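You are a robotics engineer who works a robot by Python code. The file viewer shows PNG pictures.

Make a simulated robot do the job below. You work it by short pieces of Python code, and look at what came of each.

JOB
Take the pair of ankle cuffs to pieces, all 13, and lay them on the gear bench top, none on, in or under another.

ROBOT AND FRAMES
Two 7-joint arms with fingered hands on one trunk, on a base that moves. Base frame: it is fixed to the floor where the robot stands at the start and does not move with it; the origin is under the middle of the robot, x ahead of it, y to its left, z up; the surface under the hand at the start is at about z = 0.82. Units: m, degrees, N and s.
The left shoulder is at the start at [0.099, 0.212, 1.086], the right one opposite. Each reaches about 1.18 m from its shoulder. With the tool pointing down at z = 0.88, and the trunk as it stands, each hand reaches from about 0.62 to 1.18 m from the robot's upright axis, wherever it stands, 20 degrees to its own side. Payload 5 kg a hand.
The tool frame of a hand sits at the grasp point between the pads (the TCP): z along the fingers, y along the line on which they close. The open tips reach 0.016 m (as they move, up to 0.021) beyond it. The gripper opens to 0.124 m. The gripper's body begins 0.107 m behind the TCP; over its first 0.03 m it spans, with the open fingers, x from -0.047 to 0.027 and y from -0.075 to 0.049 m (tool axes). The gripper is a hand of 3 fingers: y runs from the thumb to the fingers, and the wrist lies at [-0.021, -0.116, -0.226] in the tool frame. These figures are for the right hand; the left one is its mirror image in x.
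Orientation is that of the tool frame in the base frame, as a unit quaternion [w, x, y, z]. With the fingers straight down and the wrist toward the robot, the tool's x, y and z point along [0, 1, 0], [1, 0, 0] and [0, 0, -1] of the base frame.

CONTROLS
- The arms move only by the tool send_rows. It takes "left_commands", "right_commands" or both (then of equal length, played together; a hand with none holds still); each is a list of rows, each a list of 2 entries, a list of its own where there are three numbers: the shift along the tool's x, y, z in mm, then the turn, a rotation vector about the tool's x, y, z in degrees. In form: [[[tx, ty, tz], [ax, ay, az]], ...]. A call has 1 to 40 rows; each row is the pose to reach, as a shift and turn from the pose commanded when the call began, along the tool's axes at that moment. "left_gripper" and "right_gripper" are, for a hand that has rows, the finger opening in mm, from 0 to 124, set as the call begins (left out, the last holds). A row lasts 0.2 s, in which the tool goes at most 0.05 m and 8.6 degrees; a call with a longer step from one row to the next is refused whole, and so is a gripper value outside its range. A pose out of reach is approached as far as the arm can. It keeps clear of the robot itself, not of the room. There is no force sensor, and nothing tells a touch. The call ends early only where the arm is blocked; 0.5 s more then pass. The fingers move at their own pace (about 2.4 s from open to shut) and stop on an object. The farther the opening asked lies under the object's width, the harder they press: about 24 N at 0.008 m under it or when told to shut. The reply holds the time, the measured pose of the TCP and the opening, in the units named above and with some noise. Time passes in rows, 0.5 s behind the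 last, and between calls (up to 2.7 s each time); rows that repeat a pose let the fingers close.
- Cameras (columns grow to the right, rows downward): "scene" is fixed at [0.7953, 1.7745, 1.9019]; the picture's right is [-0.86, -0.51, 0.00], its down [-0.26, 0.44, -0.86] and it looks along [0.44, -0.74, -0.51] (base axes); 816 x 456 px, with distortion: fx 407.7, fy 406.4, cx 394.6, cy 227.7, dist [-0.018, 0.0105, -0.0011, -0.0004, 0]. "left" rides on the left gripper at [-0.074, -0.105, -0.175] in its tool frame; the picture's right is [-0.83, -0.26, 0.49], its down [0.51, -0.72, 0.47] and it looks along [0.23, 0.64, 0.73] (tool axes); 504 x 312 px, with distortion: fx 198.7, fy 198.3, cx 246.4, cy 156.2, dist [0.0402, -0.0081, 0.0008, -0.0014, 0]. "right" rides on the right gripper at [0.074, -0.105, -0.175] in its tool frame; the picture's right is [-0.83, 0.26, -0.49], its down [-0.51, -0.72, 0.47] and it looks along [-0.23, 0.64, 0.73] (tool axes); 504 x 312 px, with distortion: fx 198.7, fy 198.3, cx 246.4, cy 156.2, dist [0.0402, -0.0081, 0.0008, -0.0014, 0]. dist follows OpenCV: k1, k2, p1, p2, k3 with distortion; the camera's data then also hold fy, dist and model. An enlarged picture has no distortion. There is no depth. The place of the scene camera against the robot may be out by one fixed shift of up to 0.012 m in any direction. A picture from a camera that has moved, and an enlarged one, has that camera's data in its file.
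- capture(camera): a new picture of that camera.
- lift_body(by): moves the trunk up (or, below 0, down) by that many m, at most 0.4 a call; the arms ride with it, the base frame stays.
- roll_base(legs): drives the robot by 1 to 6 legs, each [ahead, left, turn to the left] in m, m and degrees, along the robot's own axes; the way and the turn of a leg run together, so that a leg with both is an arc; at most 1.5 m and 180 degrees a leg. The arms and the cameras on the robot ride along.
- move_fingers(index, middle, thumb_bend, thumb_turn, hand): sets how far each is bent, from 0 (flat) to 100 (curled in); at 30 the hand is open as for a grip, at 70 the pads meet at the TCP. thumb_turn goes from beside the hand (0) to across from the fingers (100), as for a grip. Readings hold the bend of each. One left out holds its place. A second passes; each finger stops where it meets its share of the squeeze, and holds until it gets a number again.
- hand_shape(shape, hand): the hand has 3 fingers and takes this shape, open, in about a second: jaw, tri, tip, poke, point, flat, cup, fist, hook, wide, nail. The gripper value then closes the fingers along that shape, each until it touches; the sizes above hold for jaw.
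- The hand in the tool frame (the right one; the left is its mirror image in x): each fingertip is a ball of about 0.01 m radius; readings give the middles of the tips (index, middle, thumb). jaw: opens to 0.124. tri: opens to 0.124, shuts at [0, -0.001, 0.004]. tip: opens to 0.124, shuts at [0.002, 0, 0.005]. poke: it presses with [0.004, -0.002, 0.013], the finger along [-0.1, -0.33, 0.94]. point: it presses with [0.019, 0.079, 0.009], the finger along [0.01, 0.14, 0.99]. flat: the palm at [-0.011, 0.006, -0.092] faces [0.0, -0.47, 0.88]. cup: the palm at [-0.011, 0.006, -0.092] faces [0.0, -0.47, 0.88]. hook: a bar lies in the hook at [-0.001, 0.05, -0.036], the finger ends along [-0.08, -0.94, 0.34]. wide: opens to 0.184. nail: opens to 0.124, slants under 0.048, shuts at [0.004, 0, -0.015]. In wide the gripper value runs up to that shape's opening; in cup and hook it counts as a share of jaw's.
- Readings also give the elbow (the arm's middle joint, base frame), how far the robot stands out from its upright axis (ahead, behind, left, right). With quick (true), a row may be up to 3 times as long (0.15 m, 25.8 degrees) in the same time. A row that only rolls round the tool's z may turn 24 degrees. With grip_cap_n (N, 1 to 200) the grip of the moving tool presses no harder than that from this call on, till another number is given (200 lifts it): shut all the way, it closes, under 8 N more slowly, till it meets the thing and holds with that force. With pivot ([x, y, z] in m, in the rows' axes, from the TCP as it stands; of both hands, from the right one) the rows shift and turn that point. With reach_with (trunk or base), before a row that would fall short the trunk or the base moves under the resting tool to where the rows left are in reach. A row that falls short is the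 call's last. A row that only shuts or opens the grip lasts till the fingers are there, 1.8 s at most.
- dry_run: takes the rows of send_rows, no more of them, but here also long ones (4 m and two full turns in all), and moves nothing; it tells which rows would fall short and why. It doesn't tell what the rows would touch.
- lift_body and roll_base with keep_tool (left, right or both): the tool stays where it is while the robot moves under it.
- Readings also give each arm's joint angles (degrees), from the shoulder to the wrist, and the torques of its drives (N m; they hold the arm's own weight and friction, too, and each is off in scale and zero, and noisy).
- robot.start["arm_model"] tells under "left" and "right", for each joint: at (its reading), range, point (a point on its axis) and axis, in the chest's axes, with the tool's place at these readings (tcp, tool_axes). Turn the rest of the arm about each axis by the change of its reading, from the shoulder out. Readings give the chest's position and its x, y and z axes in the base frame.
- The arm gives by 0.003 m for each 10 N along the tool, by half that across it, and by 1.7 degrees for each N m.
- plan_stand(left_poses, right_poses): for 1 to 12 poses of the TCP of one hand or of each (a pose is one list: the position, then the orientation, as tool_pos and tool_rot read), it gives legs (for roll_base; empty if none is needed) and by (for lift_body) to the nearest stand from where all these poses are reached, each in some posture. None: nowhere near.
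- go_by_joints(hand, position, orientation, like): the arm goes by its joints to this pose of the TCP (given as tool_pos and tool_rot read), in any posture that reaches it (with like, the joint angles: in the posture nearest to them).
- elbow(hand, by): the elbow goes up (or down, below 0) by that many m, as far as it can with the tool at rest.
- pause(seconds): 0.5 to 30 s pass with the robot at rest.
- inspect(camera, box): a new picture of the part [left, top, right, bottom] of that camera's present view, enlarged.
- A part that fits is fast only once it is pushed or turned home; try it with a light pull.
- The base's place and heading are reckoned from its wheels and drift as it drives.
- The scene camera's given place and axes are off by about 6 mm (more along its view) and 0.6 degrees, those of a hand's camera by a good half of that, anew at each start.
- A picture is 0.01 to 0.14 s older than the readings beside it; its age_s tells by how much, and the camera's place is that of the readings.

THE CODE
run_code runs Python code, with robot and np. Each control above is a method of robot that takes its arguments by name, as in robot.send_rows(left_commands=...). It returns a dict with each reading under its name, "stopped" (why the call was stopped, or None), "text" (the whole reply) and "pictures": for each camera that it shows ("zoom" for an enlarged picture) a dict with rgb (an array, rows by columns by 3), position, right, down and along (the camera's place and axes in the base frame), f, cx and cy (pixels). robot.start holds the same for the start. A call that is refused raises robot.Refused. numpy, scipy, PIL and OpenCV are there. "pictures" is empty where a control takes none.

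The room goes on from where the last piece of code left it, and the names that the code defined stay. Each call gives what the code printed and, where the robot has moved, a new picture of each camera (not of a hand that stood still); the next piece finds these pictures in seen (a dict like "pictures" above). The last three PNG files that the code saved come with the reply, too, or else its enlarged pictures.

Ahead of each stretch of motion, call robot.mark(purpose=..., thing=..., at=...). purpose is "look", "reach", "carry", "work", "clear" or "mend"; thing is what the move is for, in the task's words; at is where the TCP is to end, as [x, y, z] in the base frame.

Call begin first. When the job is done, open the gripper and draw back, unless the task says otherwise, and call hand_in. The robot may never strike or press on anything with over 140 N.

Request:
begin()

```text
The code runs in /workdir/runs/start0.
time_s: 0.0
left_tool_pos: [0.4815, 0.6467, 1.1354]
left_tool_rot: [0.0, 0.707, 0.707, 0.0]
left_opening: 0.1237
left_shape: jaw
left_bend: [30.0, 30.0, 30.0, 97.0]
left_fingertips: [[-0.0092, 0.0708, 0.0035], [0.016, 0.0713, 0.0054], [0.0009, -0.072, 0.0024]]
left_joint angles: [28.8, 76.3, 60.5, 108.7, 85.4, -107.6, 7.0]
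left_joint torques: [10.18, 36.96, 13.5, 2.01, -0.24, 1.14, 0.35]
left_elbow: [0.1066, 0.6842, 1.001]
right_tool_pos: [0.7315, 0.0192, 1.0754]
right_tool_rot: [-0.001, 0.708, 0.707, 0.0]
right_opening: 0.1233
right_shape: jaw
right_bend: [30.0, 30.0, 30.0, 97.0]
right_fingertips: [[0.0095, 0.0711, 0.0038], [-0.0166, 0.072, 0.0056], [-0.0003, -0.0721, 0.0021]]
right_joint angles: [118.0, 21.1, -52.3, 108.3, 52.1, -115.2, 64.1]
right_joint torques: [42.87, 0.32, 11.15, 0.83, -0.99, 0.71, 0.07]
right_elbow: [0.5532, -0.3615, 1.0439]
trunk travel left (down, up): [-0.275, 0.288]
robot x, y, heading: [0.0026, 0.0003, -0.1]
stands out: [0.828, 0.297, 0.773, 0.445]
chest position: [0.0832, 0.0, 1.0983]
chest axes: [[0.8074, 0.0, -0.59], [0.0, 1.0, 0.0], [0.59, 0.0, 0.8074]]
at 0 s; pictures: scene, right, left
```

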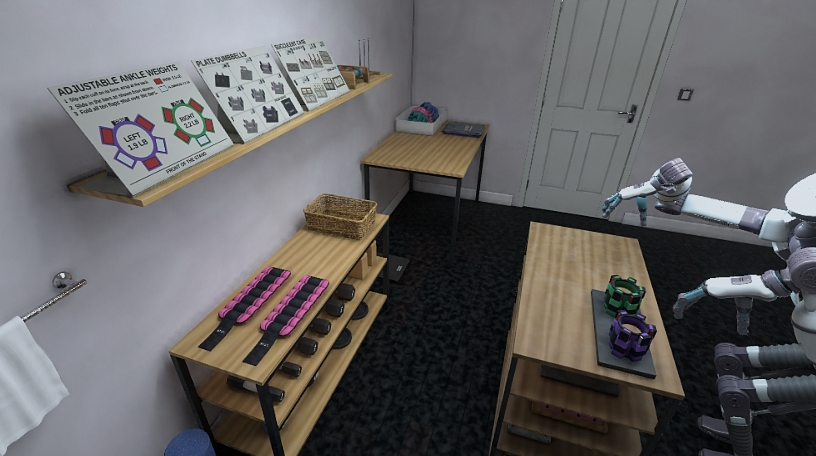

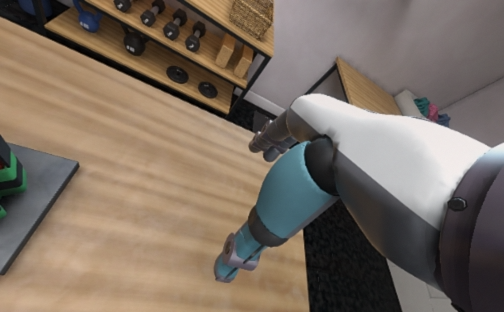

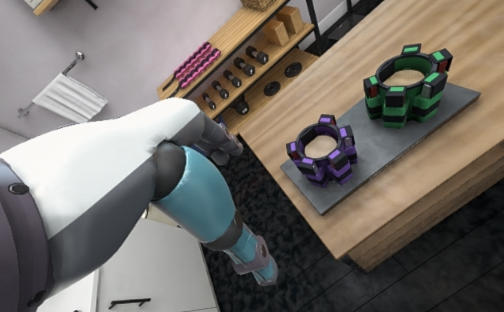

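```python
from PIL import Image
import cv2
def save(p,name,scale=1):
    im=Image.fromarray(np.asarray(p['rgb']).astype(np.uint8))
    if scale!=1: im=im.resize((int(im.width*scale),int(im.height*scale)),Image.LANCZOS)
    im.save(name)
print(robot.start.keys())
r=robot.inspect(camera='scene',box=[40,40,250,200]);save(r['pictures']['zoom'],'a.png');print(r['text'])
r=robot.inspect(camera='scene',box=[560,255,700,385]);save(r['pictures']['zoom'],'b.png');print({k:v for k,v in r['pictures']['zoom'].items() if k!='rgb'})
r=robot.inspect(camera='left',box=[270,20,490,220]);save(r['pictures']['zoom'],'c.png');print({k:v for k,v in r['pictures']['zoom'].items() if k!='rgb'})
print(robot.start['arm_model'])
```

```text
dict_keys(['stopped', 'text', 'time_s', 'left_tool_pos', 'left_tool_rot', 'left_opening', 'left_shape', 'left_bend', 'left_fingertips', 'left_joint angles', 'left_joint torques', 'left_elbow', 'right_tool_pos', 'right_tool_rot', 'right_opening', 'right_shape', 'right_bend', 'right_fingertips', 'right_joint angles', 'right_joint torques', 'right_elbow', 'trunk travel left (down, up)', 'robot x, y, heading', 'stands out', 'chest position', 'chest axes', 'pictures', 'arm_model'])
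2.80 times; it has an f, cx and cy of its own
{'position': array([0.7953, 1.7745, 1.9019]), 'right': array([-0.8598, -0.5107,  0.    ]), 'down': array([-0.2592,  0.4364, -0.8616]), 'along': array([ 0.44  , -0.7408, -0.5075]), 'f': 1398.8, 'cx': -405.7, 'cy': -94.8, 'age_s': 0.071}
{'position': array([0.3769, 0.5723, 1.3104]), 'right': array([-0.2628, -0.83  , -0.492 ]), 'down': array([-0.7216,  0.5076, -0.4707]), 'along': array([ 0.6405,  0.2313, -0.7324]), 'f': 313.7, 'cx': 109.4, 'cy': 212.1, 'age_s': 0.096}
{'left': {'at': [28.81, 76.28, 60.54, 108.74, 85.39, -107.56, 7.03], 'range': [[-66.0, 170.0], [-23.0, 147.0], [-147.0, 147.0], [2.0, 144.0], [-164.0, 164.0], [-115.0, 115.0], [-172.0, 172.0]], 'point': [[0.02, 0.1279, 0.0], [0.02, 0.2117, 0.0], [0.0364, 0.3512, -0.0298], [0.0755, 0.6839, -0.0643], [0.0776, 0.7028, 0.0803], [0.0732, 0.6678, 0.3785], [0.1258, 0.6678, 0.3625]], 'axis': [[0.0, -1.0, 0.0], [0.8763, 0.0, 0.4818], [-0.1143, -0.9715, 0.2078], [0.9932, -0.1166, 0.0009], [0.0146, 0.1166, -0.9931], [-0.0355, -0.9925, -0.1171], [-0.9571, 0.0001, 0.2897]], 'slides': [False, False, False, False, False, False, False], 'tcp': [0.2997, 0.6465, 0.2647], 'tool_axes': [[0.0001, 1.0, 0.0], [0.8074, -0.0001, 0.59], [0.59, -0.0001, -0.8074]]}, 'right': {'at': [118.04, 21.13, -52.32, 108.3, 52.14, -115.17, 64.09], 'range': [[-66.0, 170.0], [-23.0, 147.0], [-147.0, 147.0], [2.0, 144.0], [-164.0, 164.0], [-115.0, 115.0], [-172.0, 172.0]], 'point': [[0.02, -0.128, 0.0], [0.02, -0.2117, 0.0], [0.1381, -0.2635, 0.0629], [0.4126, -0.3577, 0.234], [0.3989, -0.2466, 0.3274], [0.3112, -0.0022, 0.4781], [0.3638, -0.0022, 0.4622]], 'axis': [[0.0, -1.0, 0.0], [0.4701, 0.0, -0.8826], [0.8233, -0.3605, 0.4385], [-0.5666, -0.5701, 0.5949], [-0.2923, 0.8141, 0.5018], [0.2606, -0.4371, 0.8608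], [0.9571, -0.0001, -0.2898]], 'slides': [False, False, False, False, False, False, False], 'tcp': [0.5377, 0.0192, 0.3644], 'tool_axes': [[0.0002, 1.0, 0.0001], [0.8074, -0.0002, 0.59], [0.59, 0.0, -0.8074]]}}
at 0 s; pictures: a.png, b.png, c.png
```

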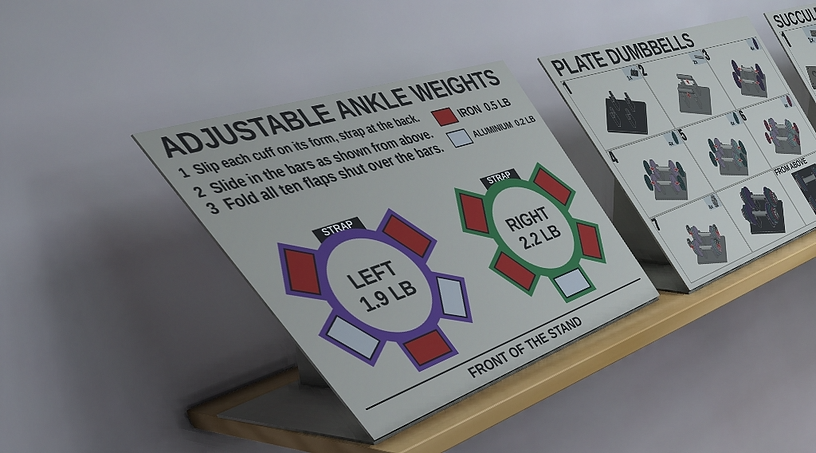

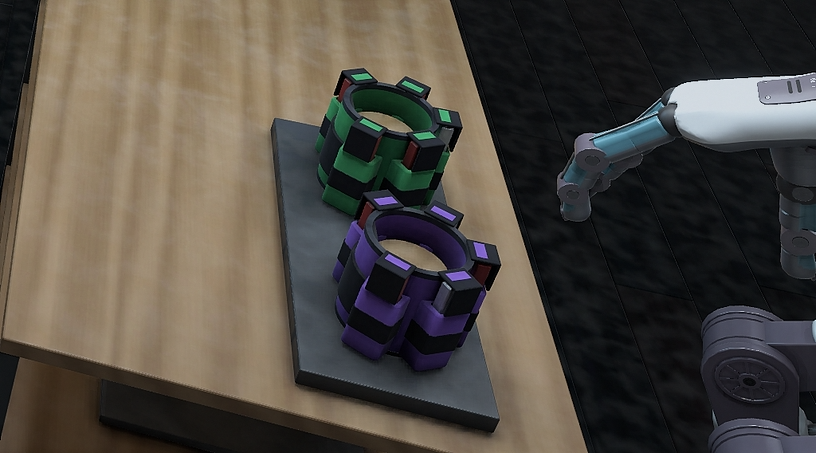

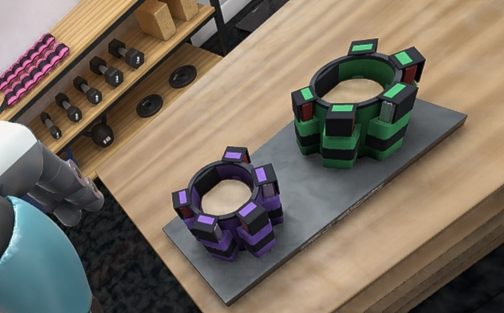

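```python
Z={}
r=robot.inspect(camera='scene',box=[600,268,660,322]);save(r['pictures']['zoom'],'a.png',1.5);Z['sg']=r['pictures']['zoom']
r=robot.inspect(camera='scene',box=[600,305,665,368]);save(r['pictures']['zoom'],'b.png',1.5);Z['sp']=r['pictures']['zoom']
r=robot.inspect(camera='left',box=[355,35,460,135]);save(r['pictures']['zoom'],'c.png',2.5);Z['lg']=r['pictures']['zoom']
```

```text
at 0 s; pictures: a.png, b.png, c.png
```

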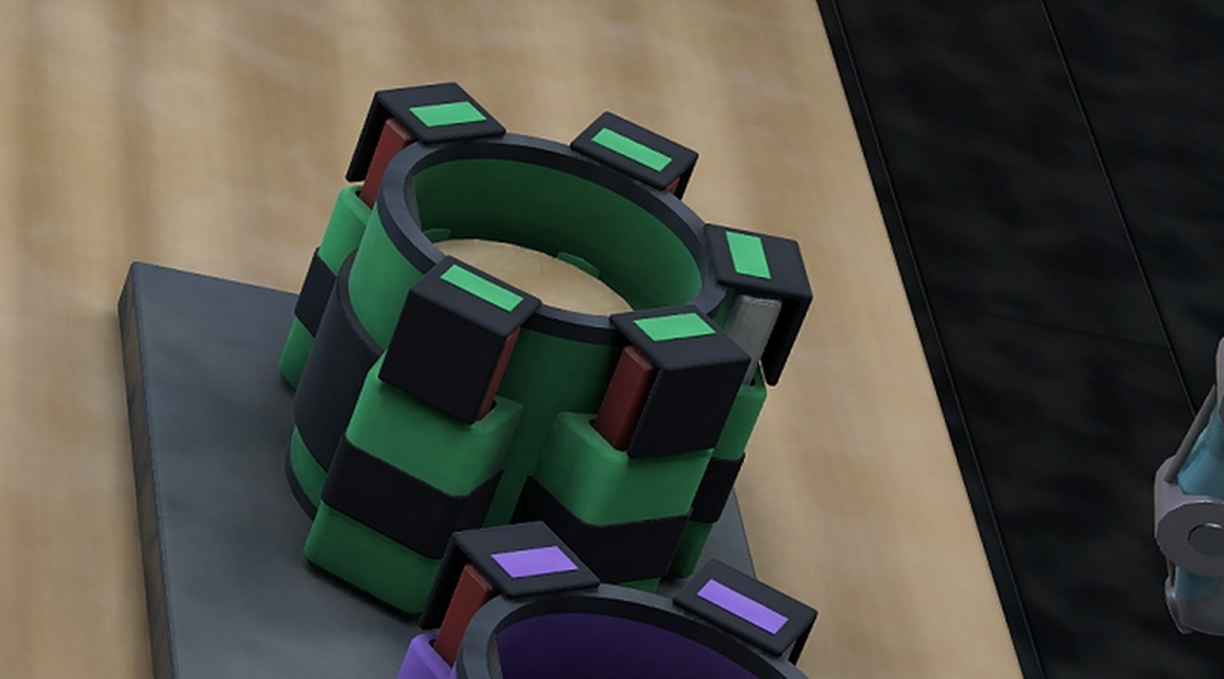

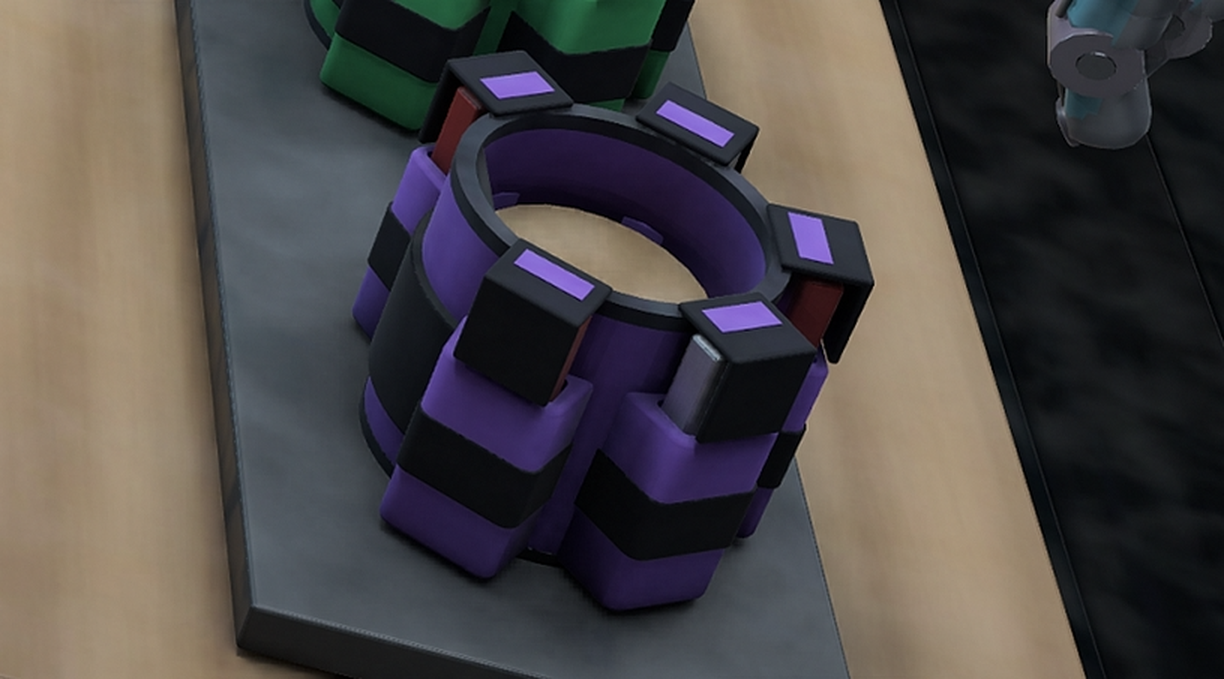

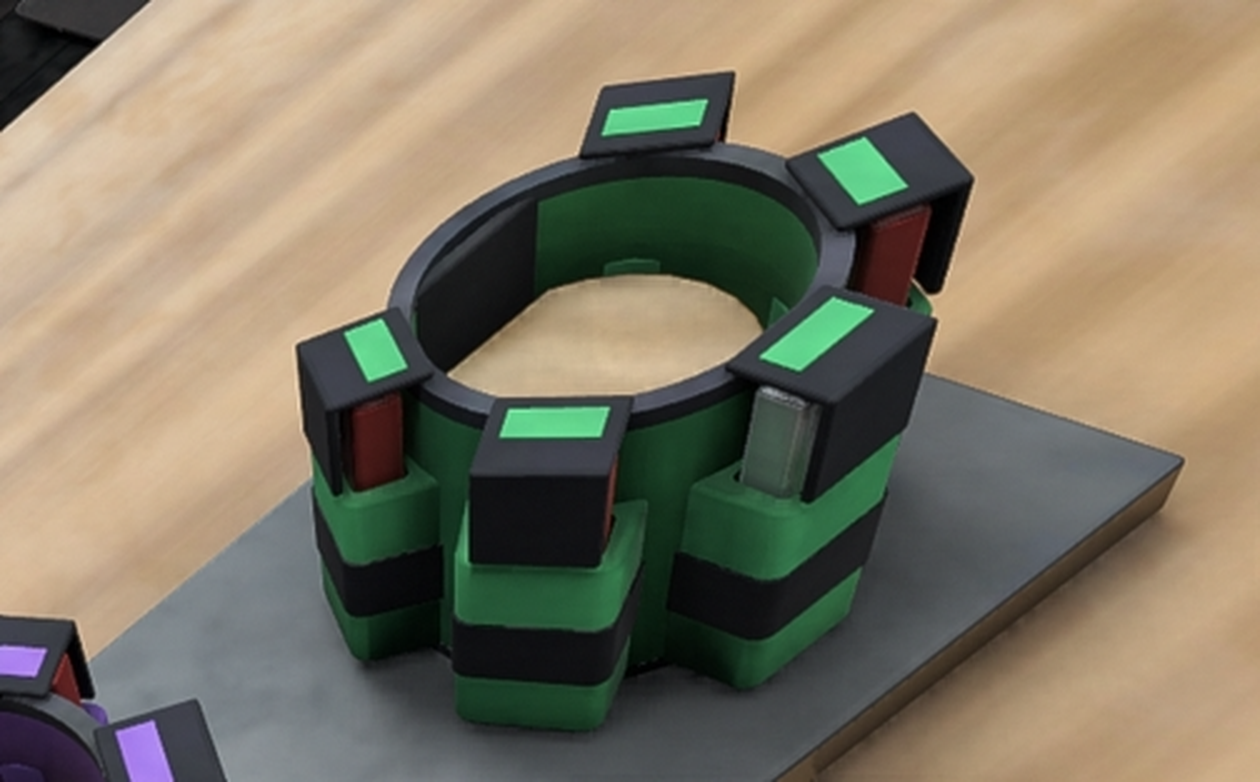

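```python
from scipy.spatial.transform import Rotation as Rot
from scipy.optimize import least_squares
np.set_printoptions(precision=4,suppress=True,linewidth=160)
r=robot.inspect(camera='left',box=[275,100,375,200]);save(r['pictures']['zoom'],'a.png',3);Z['lp']=r['pictures']['zoom']
for k,p in Z.items(): print(k,p['rgb'].shape,{a:b for a,b in p.items() if a!='rgb'})
for k,p in robot.start['pictures'].items(): print(k,p['rgb'].shape,{a:b for a,b in p.items() if a!='rgb'})
r=robot.inspect(camera='right',box=[0,110,110,280]);save(r['pictures']['zoom'],'b.png',3);Z['r0']=r['pictures']['zoom']
r=robot.inspect(camera='scene',box=[480,200,720,430]);save(r['pictures']['zoom'],'c.png',2);Z['sb']=r['pictures']['zoom']
```

```text
sg (453, 816, 3) {'position': array([0.7953, 1.7745, 1.9019]), 'right': array([-0.8598, -0.5107,  0.    ]), 'down': array([-0.2592,  0.4364, -0.8616]), 'along': array([ 0.44  , -0.7408, -0.5075]), 'f': 3369.3, 'cx': -1550.3, 'cy': -336.9, 'age_s': 0.071}
sp (453, 816, 3) {'position': array([0.7953, 1.7745, 1.9019]), 'right': array([-0.8598, -0.5107,  0.    ]), 'down': array([-0.2592,  0.4364, -0.8616]), 'along': array([ 0.44  , -0.7408, -0.5075]), 'f': 2879.8, 'cx': -1284.7, 'cy': -551.7, 'age_s': 0.071}
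lg (313, 504, 3) {'position': array([0.3769, 0.5723, 1.3104]), 'right': array([-0.2628, -0.83  , -0.492 ]), 'down': array([-0.7216,  0.5076, -0.4707]), 'along': array([ 0.6405,  0.2313, -0.7324]), 'f': 631.5, 'cx': -247.2, 'cy': 378.6, 'age_s': 0.096}
lp (313, 504, 3) {'position': array([0.3769, 0.5723, 1.3104]), 'right': array([-0.2628, -0.83  , -0.492 ]), 'down': array([-0.7216,  0.5076, -0.4707]), 'along': array([ 0.6405,  0.2313, -0.7324]), 'f': 622.0, 'cx': 8.4, 'cy': 175.7, 'age_s': 0.096}
scene (456, 816, 3) {'position': array([0.7953, 1.7745, 1.9019]), 'right': array([-0.8598, -0.5107,  0.    ]), 'down': array([-0.2592,  0.4364, -0.8616]), 'along': array([ 0.44  , -0.7408, -0.5075]), 'f': 407.7, 'cx': 394.6, 'cy': 227.7, 'fy': 406.4, 'dist': array([-0.018 ,  0.0105, -0.0011, -0.0004,  0.    ]), 'model': 'radial', 'age_s': 0.071}
right (312, 504, 3) {'position': array([0.6286, 0.0928, 1.251 ]), 'right': array([ 0.2604, -0.8303,  0.4928]), 'down': array([-0.7219, -0.5063, -0.4716]), 'along': array([ 0.6412, -0.2329, -0.7313]), 'f': 198.7, 'cx': 246.4, 'cy': 156.2, 'fy': 198.3, 'dist': array([ 0.0402, -0.0081,  0.0008, -0.0014,  0.    ]), 'model': 'radial', 'age_s': 0.096}
left (312, 504, 3) {'position': array([0.3769, 0.5723, 1.3104]), 'right': array([-0.2628, -0.83  , -0.492 ]), 'down': array([-0.7216,  0.5076, -0.4707]), 'along': array([ 0.6405,  0.2313, -0.7324]), 'f': 198.7, 'cx': 246.4, 'cy': 156.2, 'fy': 198.3, 'dist': array([ 0.0402, -0.0081,  0.0008, -0.0014,  0.    ]), 'model': 'radial', 'age_s': 0.096}
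at 0 s; pictures: a.png, b.png, c.png
```

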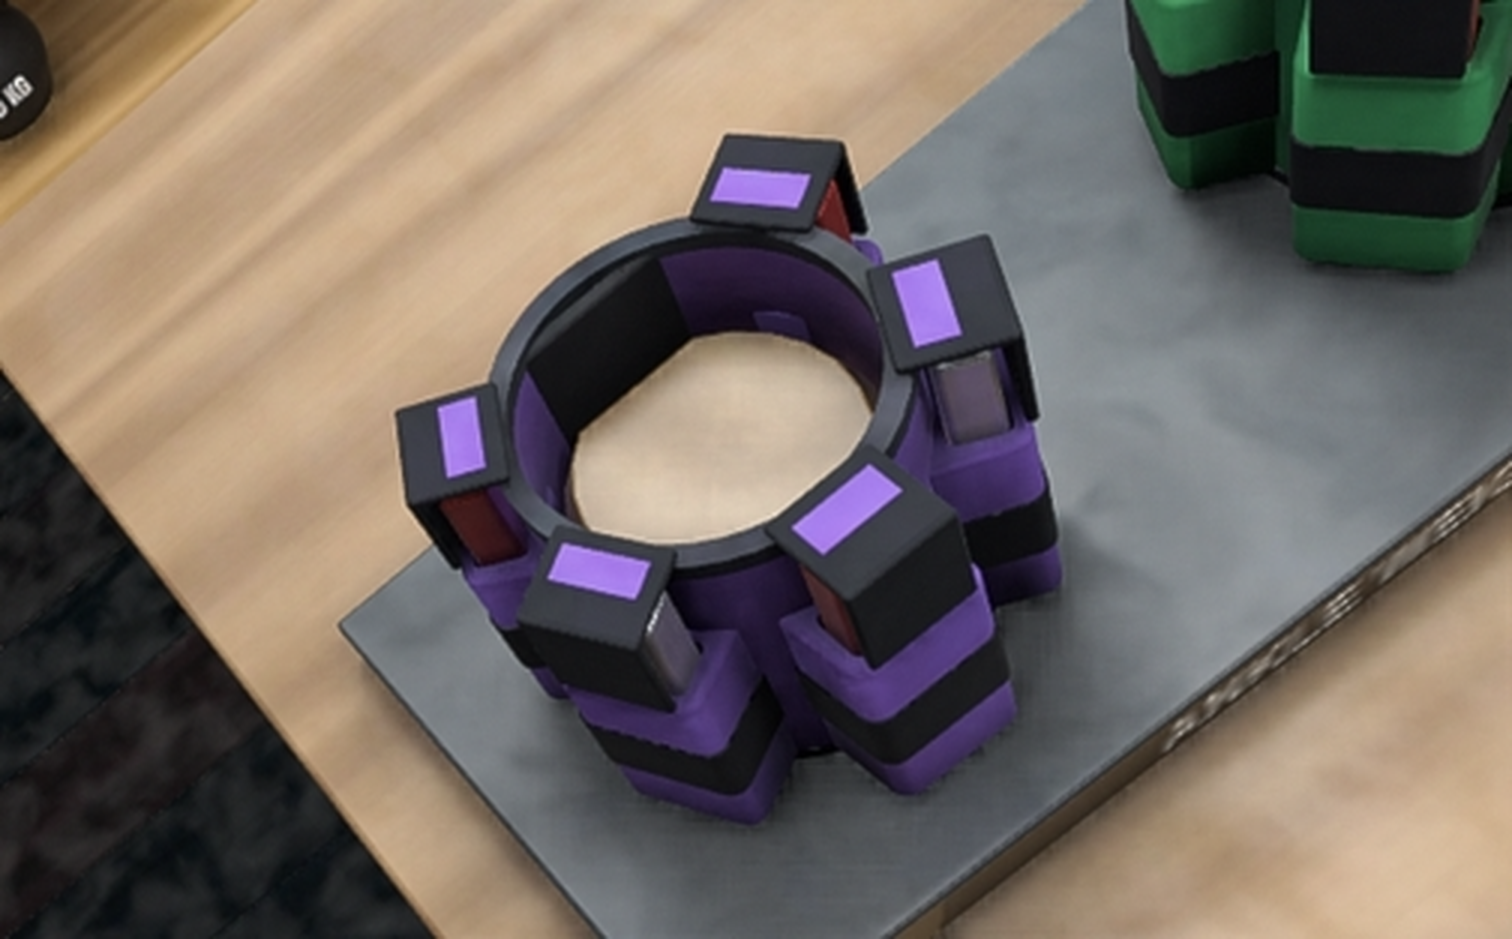

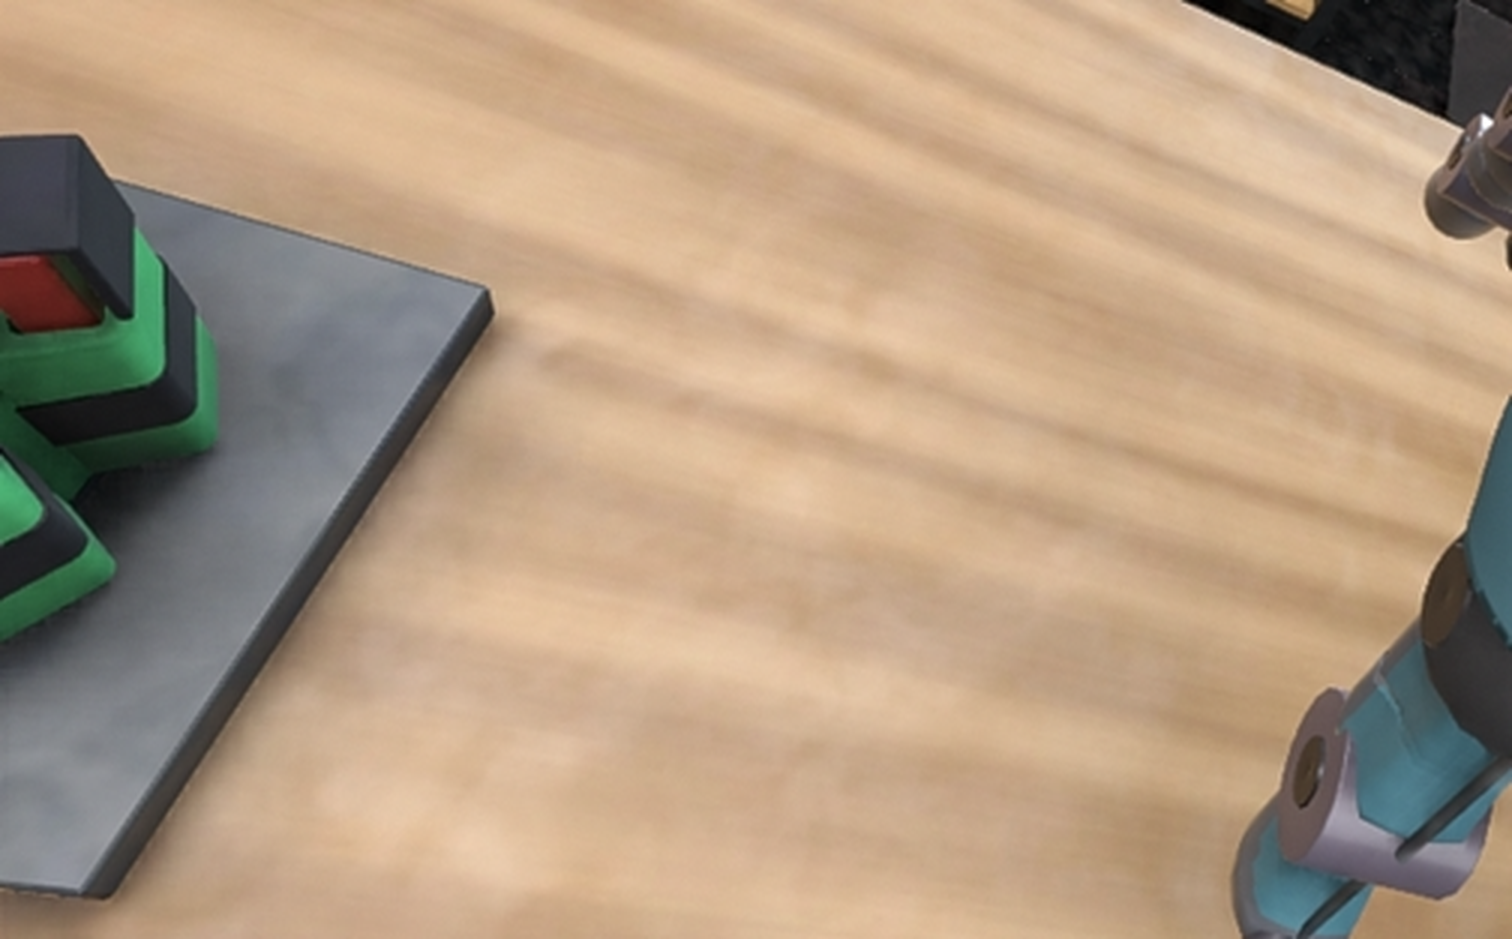

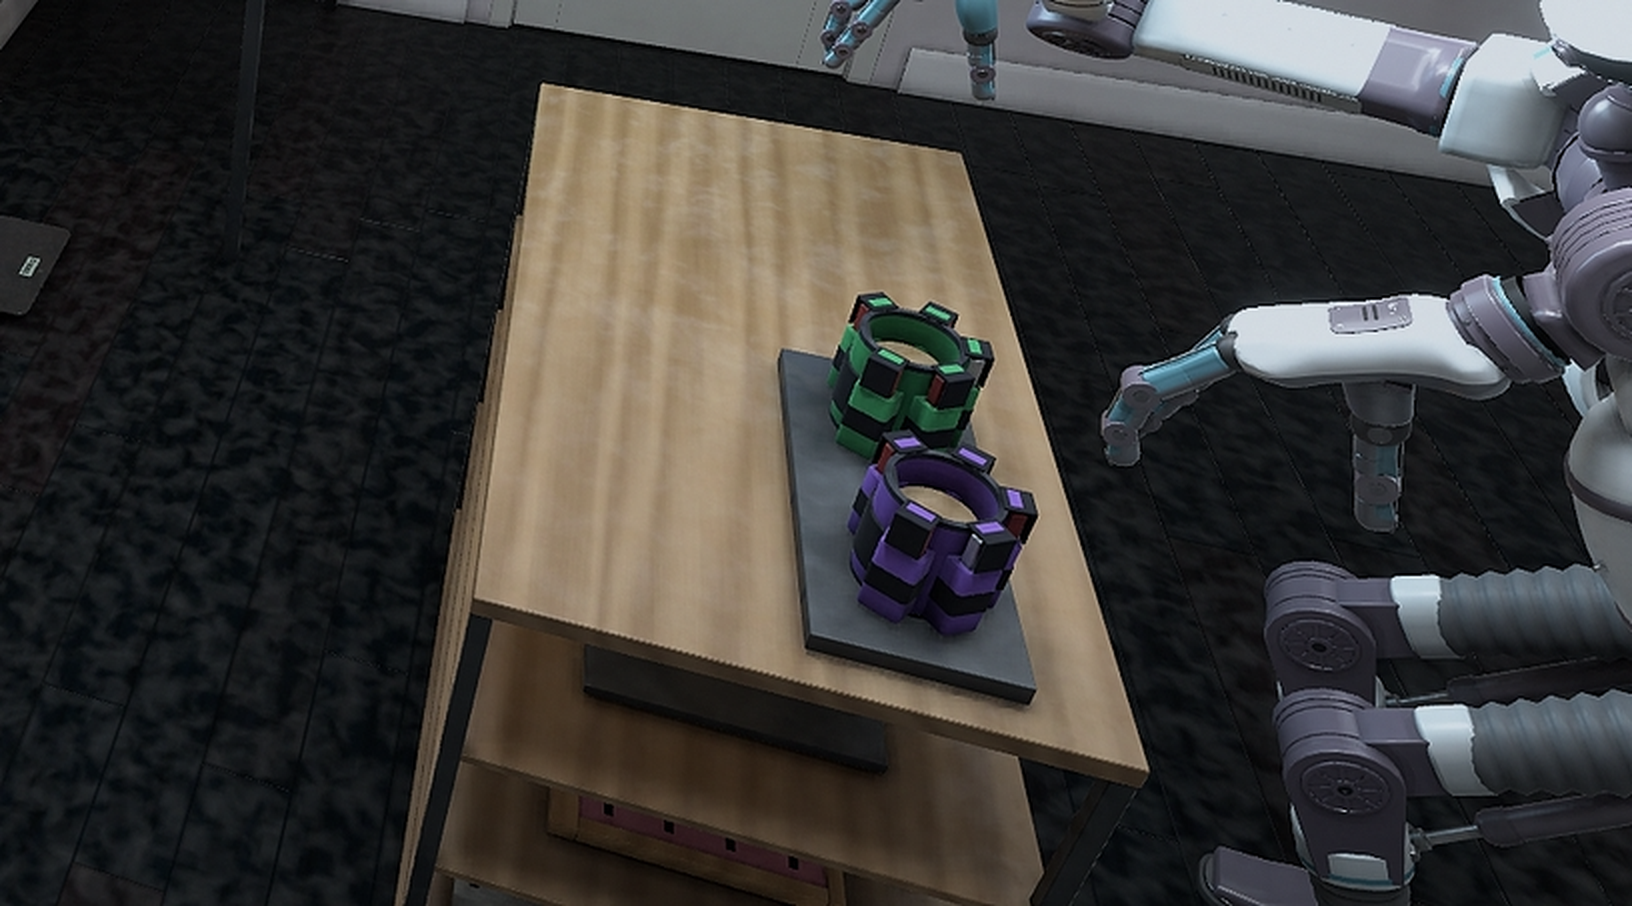

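```python
def ray(p,u,v,s=1):
    u=(u+.5)/s-.5; v=(v+.5)/s-.5
    x=(u-p['cx'])/p['f']; y=(v-p['cy'])/p.get('fy',p['f'])
    if 'dist' in p:
        K=np.array([[p['f'],0,p['cx']],[0,p.get('fy',p['f']),p['cy']],[0,0,1]])
        x,y=cv2.undistortPoints(np.array([[[u,v]]],float),K,np.array(p['dist'],float))[0,0]
    d=x*np.array(p['right'])+y*np.array(p['down'])+np.array(p['along'])
    return np.array(p['position'],float),d/np.linalg.norm(d)
def proj(p,P,s=1):
    P=np.atleast_2d(P)-np.array(p['position'])
    x=P@np.array(p['right']);y=P@np.array(p['down']);z=P@np.array(p['along'])
    x=x/z;y=y/z
    if 'dist' in p:
        k1,k2,p1,p2,k3=p['dist'];r2=x*x+y*y;g=1+k1*r2+k2*r2*r2+k3*r2**3
        x,y=x*g+2*p1*x*y+p2*(r2+2*x*x),y*g+p1*(r2+2*y*y)+2*p2*x*y
    uv=np.stack([x*p['f']+p['cx'],y*p.get('fy',p['f'])+p['cy']],1)
    return (uv+.5)*s-.5
def tri(*rays):
    A=np.zeros((3,3));b=np.zeros(3)
    for o,d in rays:
        M=np.eye(3)-np.outer(d,d);A+=M;b+=M@o
    P=np.linalg.solve(A,b)
    return P,[round(float(np.linalg.norm(np.cross(P-o,d)))*1000,1) for o,d in rays]
def onz(r,z):
    o,d=r; return o+d*(z-o[2])/d[2]
pg={'F':((748,255),(817,332)),'FL':((675,325),(555,422)),'BL':((482,287),(376,349)),'FR':((631,150),(863,170)),'BR':((448,114),(654,117))}
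pp={'F':((809,237),(846,507)),'FL':((741,316),(598,571)),'BL':((553,275),(462,436)),'FR':((694,123),(926,303)),'BR':((517,86),(760,188))}
for k,(a,b) in pg.items(): print('g',k,*tri(ray(Z['sg'],*a,1.5),ray(Z['lg'],*b,2.5)))
for k,(a,b) in pp.items(): print('p',k,*tri(ray(Z['sp'],*a,1.5),ray(Z['lp'],*b,3)))
print('stand BL top',*tri(ray(Z['sp'],251,605,1.5),ray(Z['lp'],340,626,3)))
print('stand BR top',*tri(ray(Z['sg'],134,262,1.5),ray(Z['r0'],487,289,3)))
print('stand FR top',*tri(ray(Z['lg'],1184,459,2.5),ray(Z['r0'],83,891,3)))
for n,uv in {'BL':(473,599),'FL':(1148,771),'FR':(961,153),'BR':(541,84)}.items(): print('bench',n,onz(ray(Z['sb'],*uv,2),0.82))
for n,uv in {'BL':(806,638),'FL':(1035,688),'BR':(781,349)}.items(): print('stand',n,onz(ray(Z['sb'],*uv,2),0.835))
```

```text
g F [0.6156 0.3204 0.9622] [0.1, 0.1]
g FL [0.6314 0.3666 0.9616] [0.5, 0.5]
g BL [0.6805 0.3762 0.9612] [0.8, 0.8]
g FR [0.6487 0.2833 0.9621] [0.4, 0.4]
g BR [0.6976 0.2929 0.9621] [1.0, 1.0]
p F [0.575  0.5208 0.9591] [0.5, 0.5]
p FL [0.5907 0.5679 0.9585] [0.1, 0.1]
p BL [0.6399 0.5775 0.9581] [0.1, 0.1]
p FR [0.6078 0.4838 0.9595] [0.0, 0.0]
p BR [0.6568 0.4937 0.9593] [0.4, 0.4]
stand BL top [0.6884 0.6374 0.8441] [1.4, 1.4]
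stand BR top [0.7686 0.2469 0.8467] [2.7, 2.7]
stand FR top [0.609  0.2139 0.8387] [0.4, 0.4]
bench BL [0.9481 0.7212 0.82  ]
bench FL [0.4398 0.6225 0.82  ]
bench FR [ 0.6273 -0.3295  0.82  ]
bench BR [ 1.1383 -0.2345  0.82  ]
stand BL [0.691  0.6339 0.835 ]
stand FL [0.5226 0.5937 0.835 ]
stand BR [0.767  0.2334 0.835 ]
at 0 s; pictures: none, as the robot has not moved
```

```python
r=robot.inspect(camera='left',box=[408,70,446,102]);save(r['pictures']['zoom'],'a.png',3);Z['lg1']=r['pictures']['zoom'];print(Z['lg1']['f'])
r=robot.inspect(camera='left',box=[362,72,410,112]);save(r['pictures']['zoom'],'b.png',3);Z['lg2']=r['pictures']['zoom'];print(Z['lg2']['f'])
r=robot.inspect(camera='left',box=[322,118,368,158]);save(r['pictures']['zoom'],'c.png',3);Z['lp1']=r['pictures']['zoom'];print(Z['lp1']['f'])
```

```text
1969.0
1568.1
1558.8
at 0 s; pictures: a.png, b.png, c.png
```

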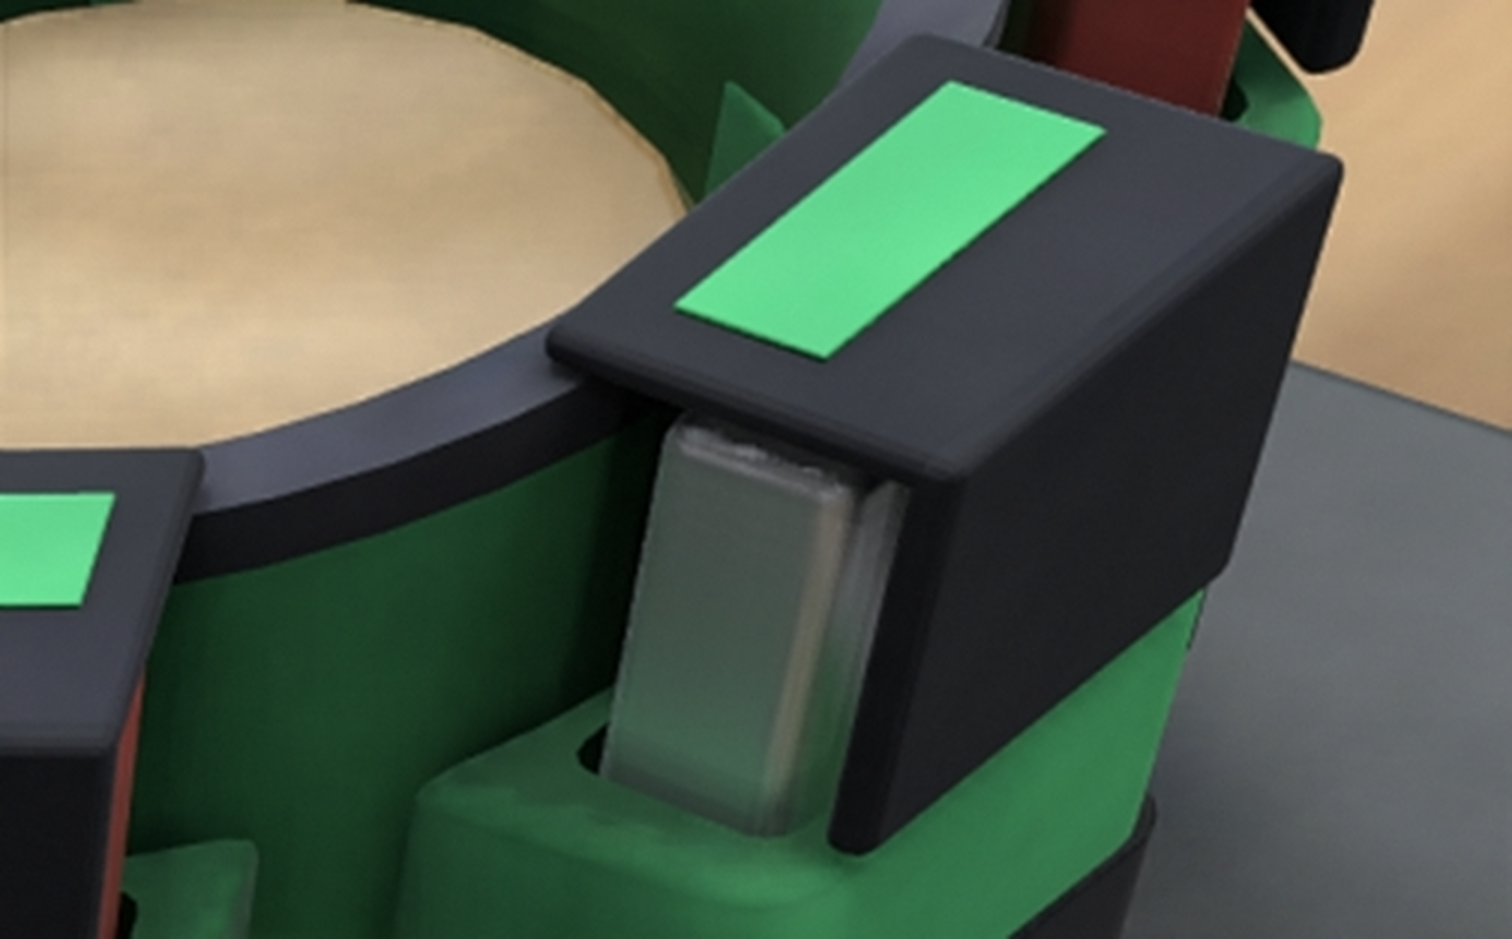

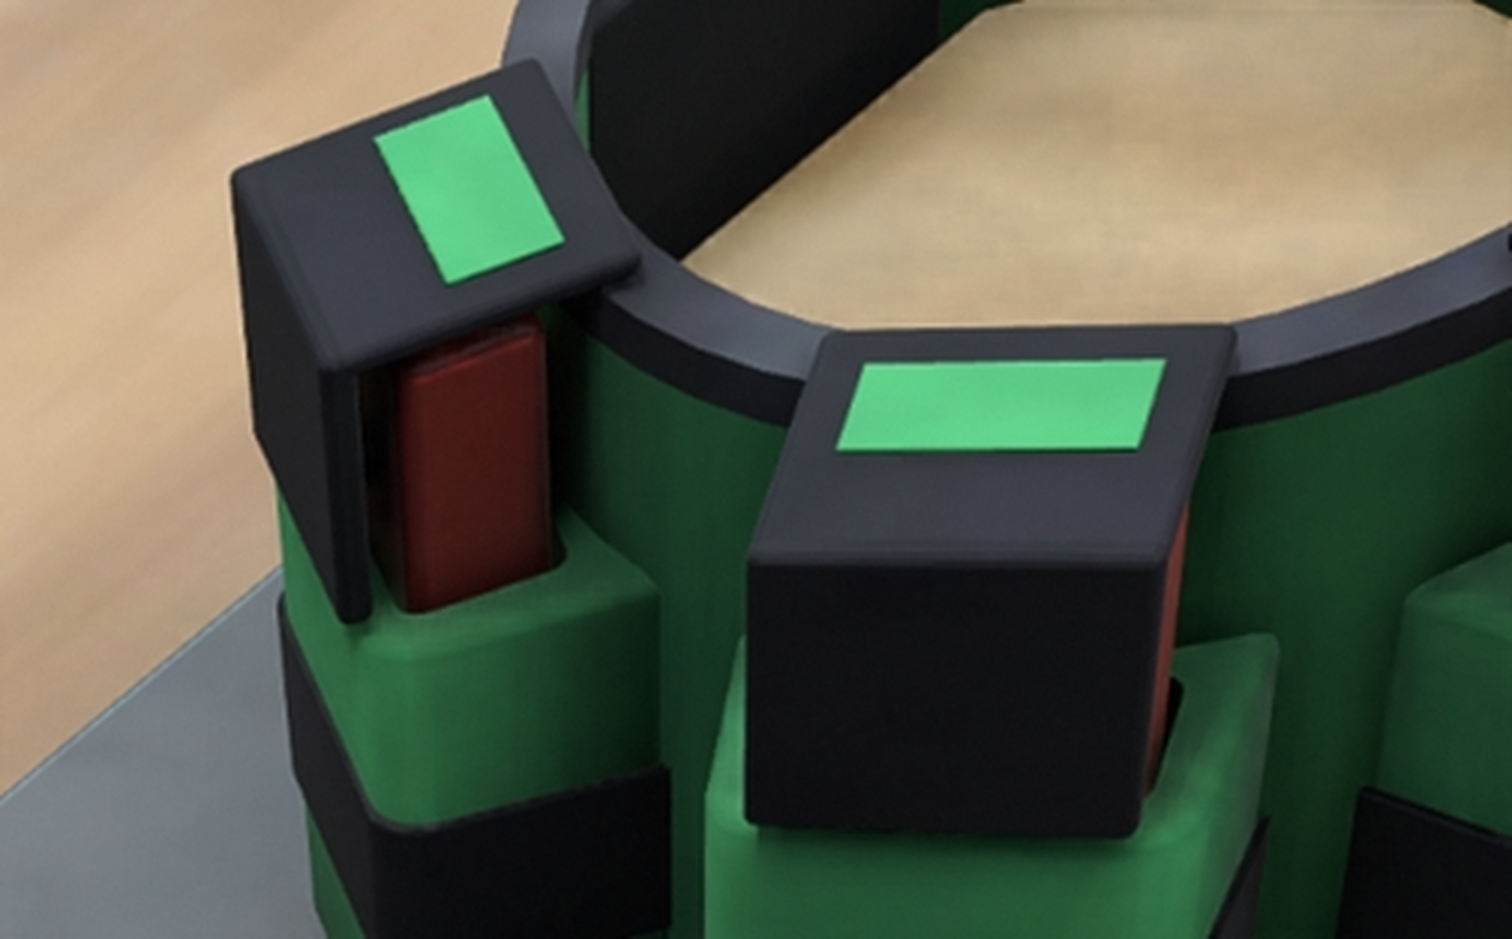

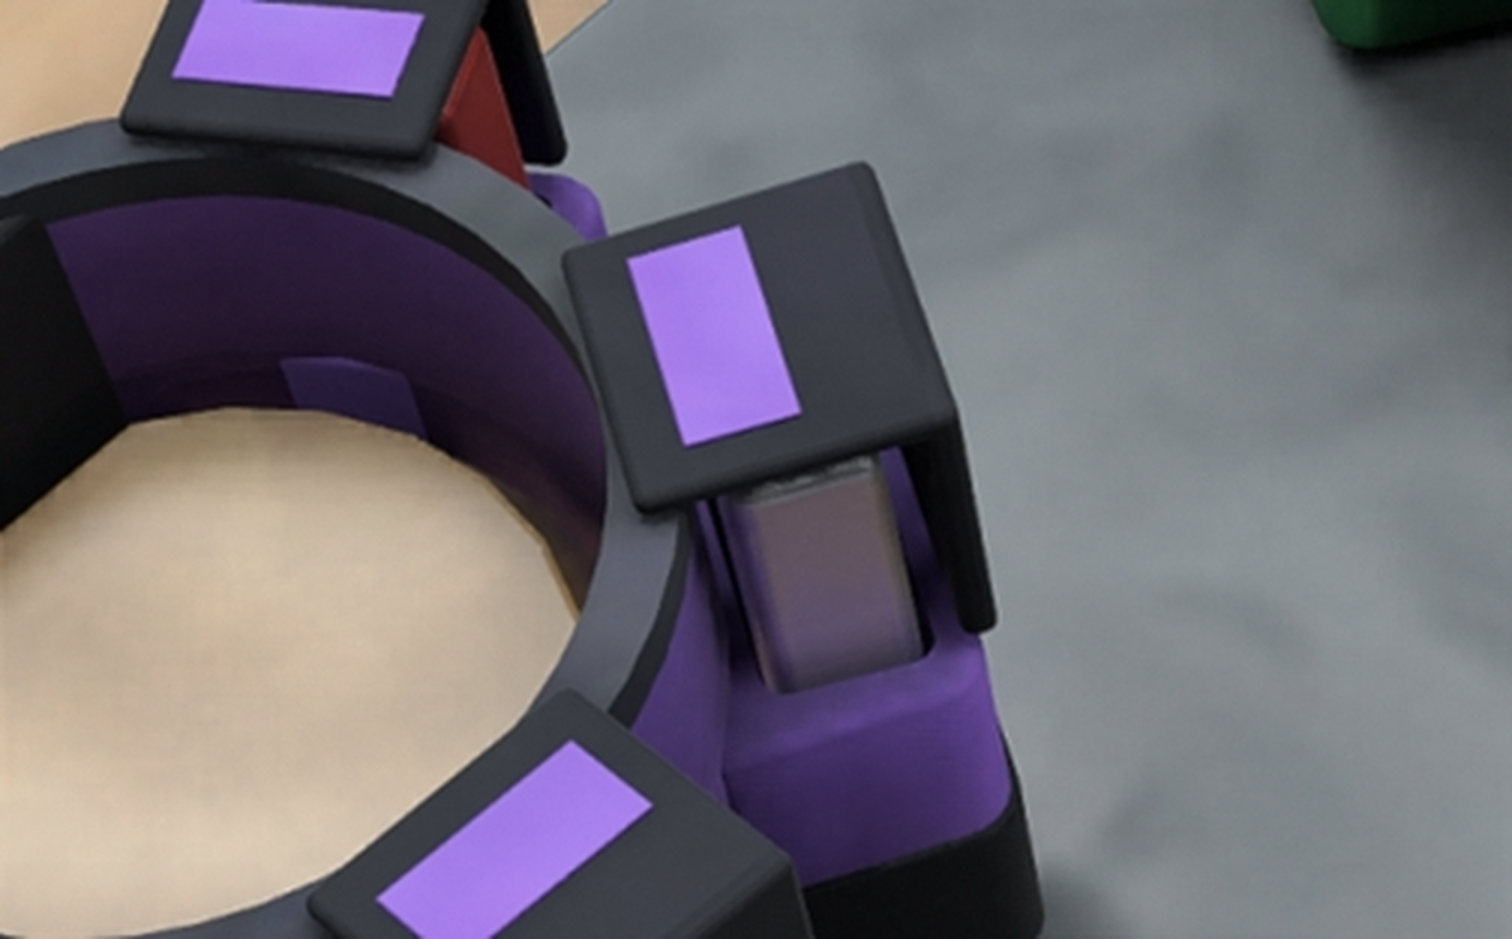

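```python
def patches(p,col):
    im=p['rgb'].astype(float)
    R,G,B=im[...,0],im[...,1],im[...,2]
    m=((G>165)&(G-R>60)&(G-B>30)) if col=='g' else ((B>185)&(B-G>60)&(R>120))
    n,lab,st,cen=cv2.connectedComponentsWithStats(m.astype(np.uint8))
    return [(cen[i],st[i,4]) for i in range(1,n) if st[i,4]>60]
for k,c in (('sg','g'),('lg','g'),('sp','p'),('lp','p')):
    print(k,[(np.round(a,1).tolist(),int(b)) for a,b in patches(Z[k],c)])
zt=0.961
def loc(P,c,ang):
    a=np.radians(ang);d=P-np.r_[c,0]
    return np.array([d[0]*np.cos(a)+d[1]*np.sin(a),-d[0]*np.sin(a)+d[1]*np.cos(a),P[2]])*1000
cg=np.array([0.6646,0.3295])
for n,uv in dict(i_n=(548,340),i_f=(915,33),o_f=(1342,158),o_n=(960,478),p1=(674,306),p2=(950,81),p3=(1106,131),p4=(826,358)).items():
    print(n,loc(onz(ray(Z['lg1'],*uv,3),zt),cg,191.2))
def ont(r,c,ang,t):
    a=np.radians(ang);n=np.array([-np.sin(a),np.cos(a),0]);o,d=r
    s=(t-(o-np.r_[c,0])@n)/(d@n);return o+s*d
for n,uv in dict(lipb=(870,852),lipbi=(830,840),cornin=(908,485)).items(): print(n,loc(ont(ray(Z['lg1'],*uv,3),cg,191.2,-0.0155),cg,191.2))
for n,uv in dict(bti=(675,428),bto=(858,485),bbi=(600,775),bbo=(790,835)).items(): print(n,[loc(ont(ray(Z['lg1'],*uv,3),cg,191.2,t),cg,191.2) for t in (-0.011,-0.012,-0.013)])
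```

```text
sg [([298.2, 75.6], 473), ([420.7, 99.2], 488), ([498.3, 169.6], 539), ([320.9, 191.7], 551), ([449.3, 217.6], 563)]
lg [([261.5, 46.5], 374), ([344.5, 67.9], 492), ([326.2, 133.3], 546), ([149.7, 139.7], 353), ([221.7, 168.8], 458)]
sp [([344.3, 56.3], 495), ([463.0, 81.8], 519), ([540.0, 158.4], 576), ([369.2, 182.8], 588), ([494.1, 211.0], 616)]
lp [([253.0, 62.1], 311), ([308.3, 100.7], 397), ([153.2, 145.3], 290), ([281.7, 169.3], 441), ([199.2, 189.9], 373)]
i_n [ 41.8505 -14.9436 961.    ]
i_f [ 41.0494  11.9365 961.    ]
o_f [ 64.2837  12.5449 961.    ]
o_n [ 65.2469 -14.2185 961.    ]
p1 [ 45.3017 -10.0759 961.    ]
p2 [ 44.9908   9.6208 961.    ]
p3 [ 53.818    9.6198 961.    ]
p4 [ 54.1098  -9.9495 961.    ]
lipb [ 66.2494 -15.5    930.926 ]
lipbi [ 63.9069 -15.5    930.5662]
cornin [ 63.4511 -15.5    960.6932]
bti [array([ 47.3324, -11.    , 952.8485]), array([ 47.9956, -12.    , 954.1117]), array([ 48.6588, -13.    , 955.3748])]
bto [array([ 58.0342, -11.    , 953.6576]), array([ 58.6596, -12.    , 954.9179]), array([ 59.285 , -13.    , 956.1782])]
bbi [array([ 47.0207, -11.    , 921.9059]), array([ 47.685 , -12.    , 923.2784]), array([ 48.3493, -13.    , 924.6508])]
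bbo [array([ 58.831 , -11.    , 923.4679]), array([ 59.4536, -12.    , 924.8349]), array([ 60.0762, -13.    , 926.2018])]
at 0 s; pictures: none, as the robot has not moved
```

```python
ANG={'F':0,'FL':-60,'BL':-120,'FR':60,'BR':120}
def q2R(q): return Rot.from_quat([q[1],q[2],q[3],q[0]]).as_matrix()
def R2q(R):
    q=Rot.from_matrix(R).as_quat();return [q[3],q[0],q[1],q[2]]
OBS=[]  # (cam name, picture, tool R, cuff, pocket, local(r,t,dz) or None, uv)
def camfix(p,cam,x,Rt=None):
    d={'scene':x[8:14],'left':x[14:20],'right':x[20:26]}[cam]
    C=np.stack([p['right'],p['down'],p['along']],1).astype(float)
    U,_,Vt=np.linalg.svd(C);C=U@Vt
    q=dict(p);q['position']=np.array(p['position'])+C@d[:3]
    C2=C@Rot.from_rotvec(d[3:]).as_matrix()
    q['right'],q['down'],q['along']=C2.T
    return q
def pk(x,c,k,r,t=0,dz=0):
    i=0 if c=='g' else 3
    a=x[i+2]+np.radians(ANG[k])
    return np.array([x[i]+r*np.cos(a)-t*np.sin(a),x[i+1]+r*np.sin(a)+t*np.cos(a),x[6]+dz])
x0=np.r_[0.6646,0.3295,np.radians(191.2),0.6238,0.531,np.radians(191.2),0.961,0.0495,np.zeros(18)]
def addobs(p,cam,c,x,keys=ANG,tol=25):
    ps=patches(p,c);n=0
    for k in keys:
        uv=proj(camfix(p,cam,x),pk(x,c,k,x[7]))[0]
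        if not ps: break
        j=np.argmin([np.linalg.norm(a-uv) for a,b in ps])
        if np.linalg.norm(ps[j][0]-uv)<tol: OBS.append((cam,p,c,k,ps[j][0]));n+=1
    return n
for k,cam,c in (('sg','scene','g'),('lg','left','g'),('sp','scene','p'),('lp','left','p')): print(addobs(Z[k],cam,c,x0))
def fit(x0):
    def res(x):
        r=[]
        for cam,p,c,k,uv in OBS:
            q=camfix(p,cam,x);P=pk(x,c,k,x[7])
            r+=list((proj(q,P)[0]-uv)/p['f']*np.linalg.norm(P-q['position'])/0.0003)
        r+=list(x[8:11]/[.008,.008,.01])+list(x[11:14]/np.radians(.4))
        for i in (14,20): r+=list(x[i:i+3]/.0025)+list(x[i+3:i+6]/np.radians(.25))
        return np.array(r)
    s=least_squares(res,x0,x_scale=0.01)
    cov=np.linalg.inv(s.jac.T@s.jac)
    print('rms',np.sqrt(np.mean(s.fun[:-18]**2))*.3,'mm');print(s.x[:8],np.degrees(s.x[[2,5]]));print('sd',np.sqrt(np.diag(cov))[:8])
    for n,i in (('scene',8),('left',14),('right',20)): print(n,s.x[i:i+3]*1000,np.degrees(s.x[i+3:i+6]))
    return s.x
X=fit(x0)
print(np.linalg.norm(X[:2]-X[3:5]),np.degrees(np.arctan2(*(X[3:5]-X[:2])[::-1])))
def Rtool(yaw,tilt=0,pitch=0):
    a=np.radians(yaw);y=np.array([np.cos(a),np.sin(a),0]);z=np.array([0,0,-1.]);R=np.stack([np.cross(y,z),y,z],1)
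    return R@Rot.from_euler('y',tilt,degrees=True).as_matrix()@Rot.from_euler('x',pitch,degrees=True).as_matrix()
CMD={h:[np.array(robot.start[h+'_tool_pos']),Rtool(0)] for h in ('left','right')}
def row(h,p,R):
    p0,R0=CMD[h]
    return [list(np.round(R0.T@(np.array(p)-p0)*1000,2)),list(np.round(Rot.from_matrix(R0.T@R).as_rotvec(degrees=True),3))]
def dry(h,poses):
    return robot.dry_run(**{h+'_commands':[row(h,p,R) for p,R in poses]})['text']
for c in 'pg':
  for k,a in (('F',-79),('FL',41),('BL',-19),('FR',-19),('BR',41)):
    P=pk(X,c,k,0.06,0,-0.015)
    print(c,k,dry('left',[(P+[0,0,.13],Rtool(a)),(P,Rtool(a))]))
```

```text
5
5
5
5
rms 0.08987013323298182 mm
[0.6695 0.3249 3.3451 0.6273 0.5301 3.345  0.9535 0.0504] [191.6623 191.6566]
sd [0.0033 0.0036 0.0037 0.003  0.0028 0.0038 0.0038 0.0004]
scene [-2.584   5.5238  3.5366] [-0.2307 -0.1465 -0.5391]
left [-0.0716 -0.2475 -0.5806] [ 0.0083 -0.0192  0.1901]
right [0. 0. 0.] [0. 0. 0.]
0.2095935759623317 101.62393750065243
p F every row is in reach
left fingertips at the last pose, as now bent (base frame): [[0.573, 0.446, 0.934], [0.597, 0.451, 0.933], [0.554, 0.588, 0.936]]
p FL every row is in reach
left fingertips at the last pose, as now bent (base frame): [[0.646, 0.615, 0.934], [0.63, 0.633, 0.933], [0.533, 0.528, 0.936]]
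p BL every row is in reach
left fingertips at the last pose, as now bent (base frame): [[0.71, 0.555, 0.934], [0.718, 0.579, 0.933], [0.578, 0.61, 0.936]]
p FR every row is in reach
left fingertips at the last pose, as now bent (base frame): [[0.672, 0.441, 0.934], [0.68, 0.465, 0.933], [0.54, 0.496, 0.936]]
p BR every row is in reach
left fingertips at the last pose, as now bent (base frame): [[0.726, 0.525, 0.934], [0.71, 0.544, 0.933], [0.612, 0.438, 0.936]]
g F every row is in reach
left fingertips at the last pose, as now bent (base frame): [[0.615, 0.241, 0.934], [0.64, 0.246, 0.933], [0.597, 0.383, 0.936]]
g FL every row is in reach
left fingertips at the last pose, as now bent (base frame): [[0.689, 0.409, 0.934], [0.672, 0.428, 0.933], [0.575, 0.322, 0.936]]
g BL every row is in reach
left fingertips at the last pose, as now bent (base frame): [[0.752, 0.35, 0.934], [0.76, 0.374, 0.933], [0.62, 0.405, 0.936]]
g FR every row is in reach
left fingertips at the last pose, as now bent (base frame): [[0.714, 0.236, 0.934], [0.723, 0.26, 0.933], [0.582, 0.291, 0.936]]
g BR every row is in reach
left fingertips at the last pose, as now bent (base frame): [[0.768, 0.32, 0.934], [0.752, 0.338, 0.933], [0.655, 0.232, 0.936]]
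at 0 s; pictures: scene
```

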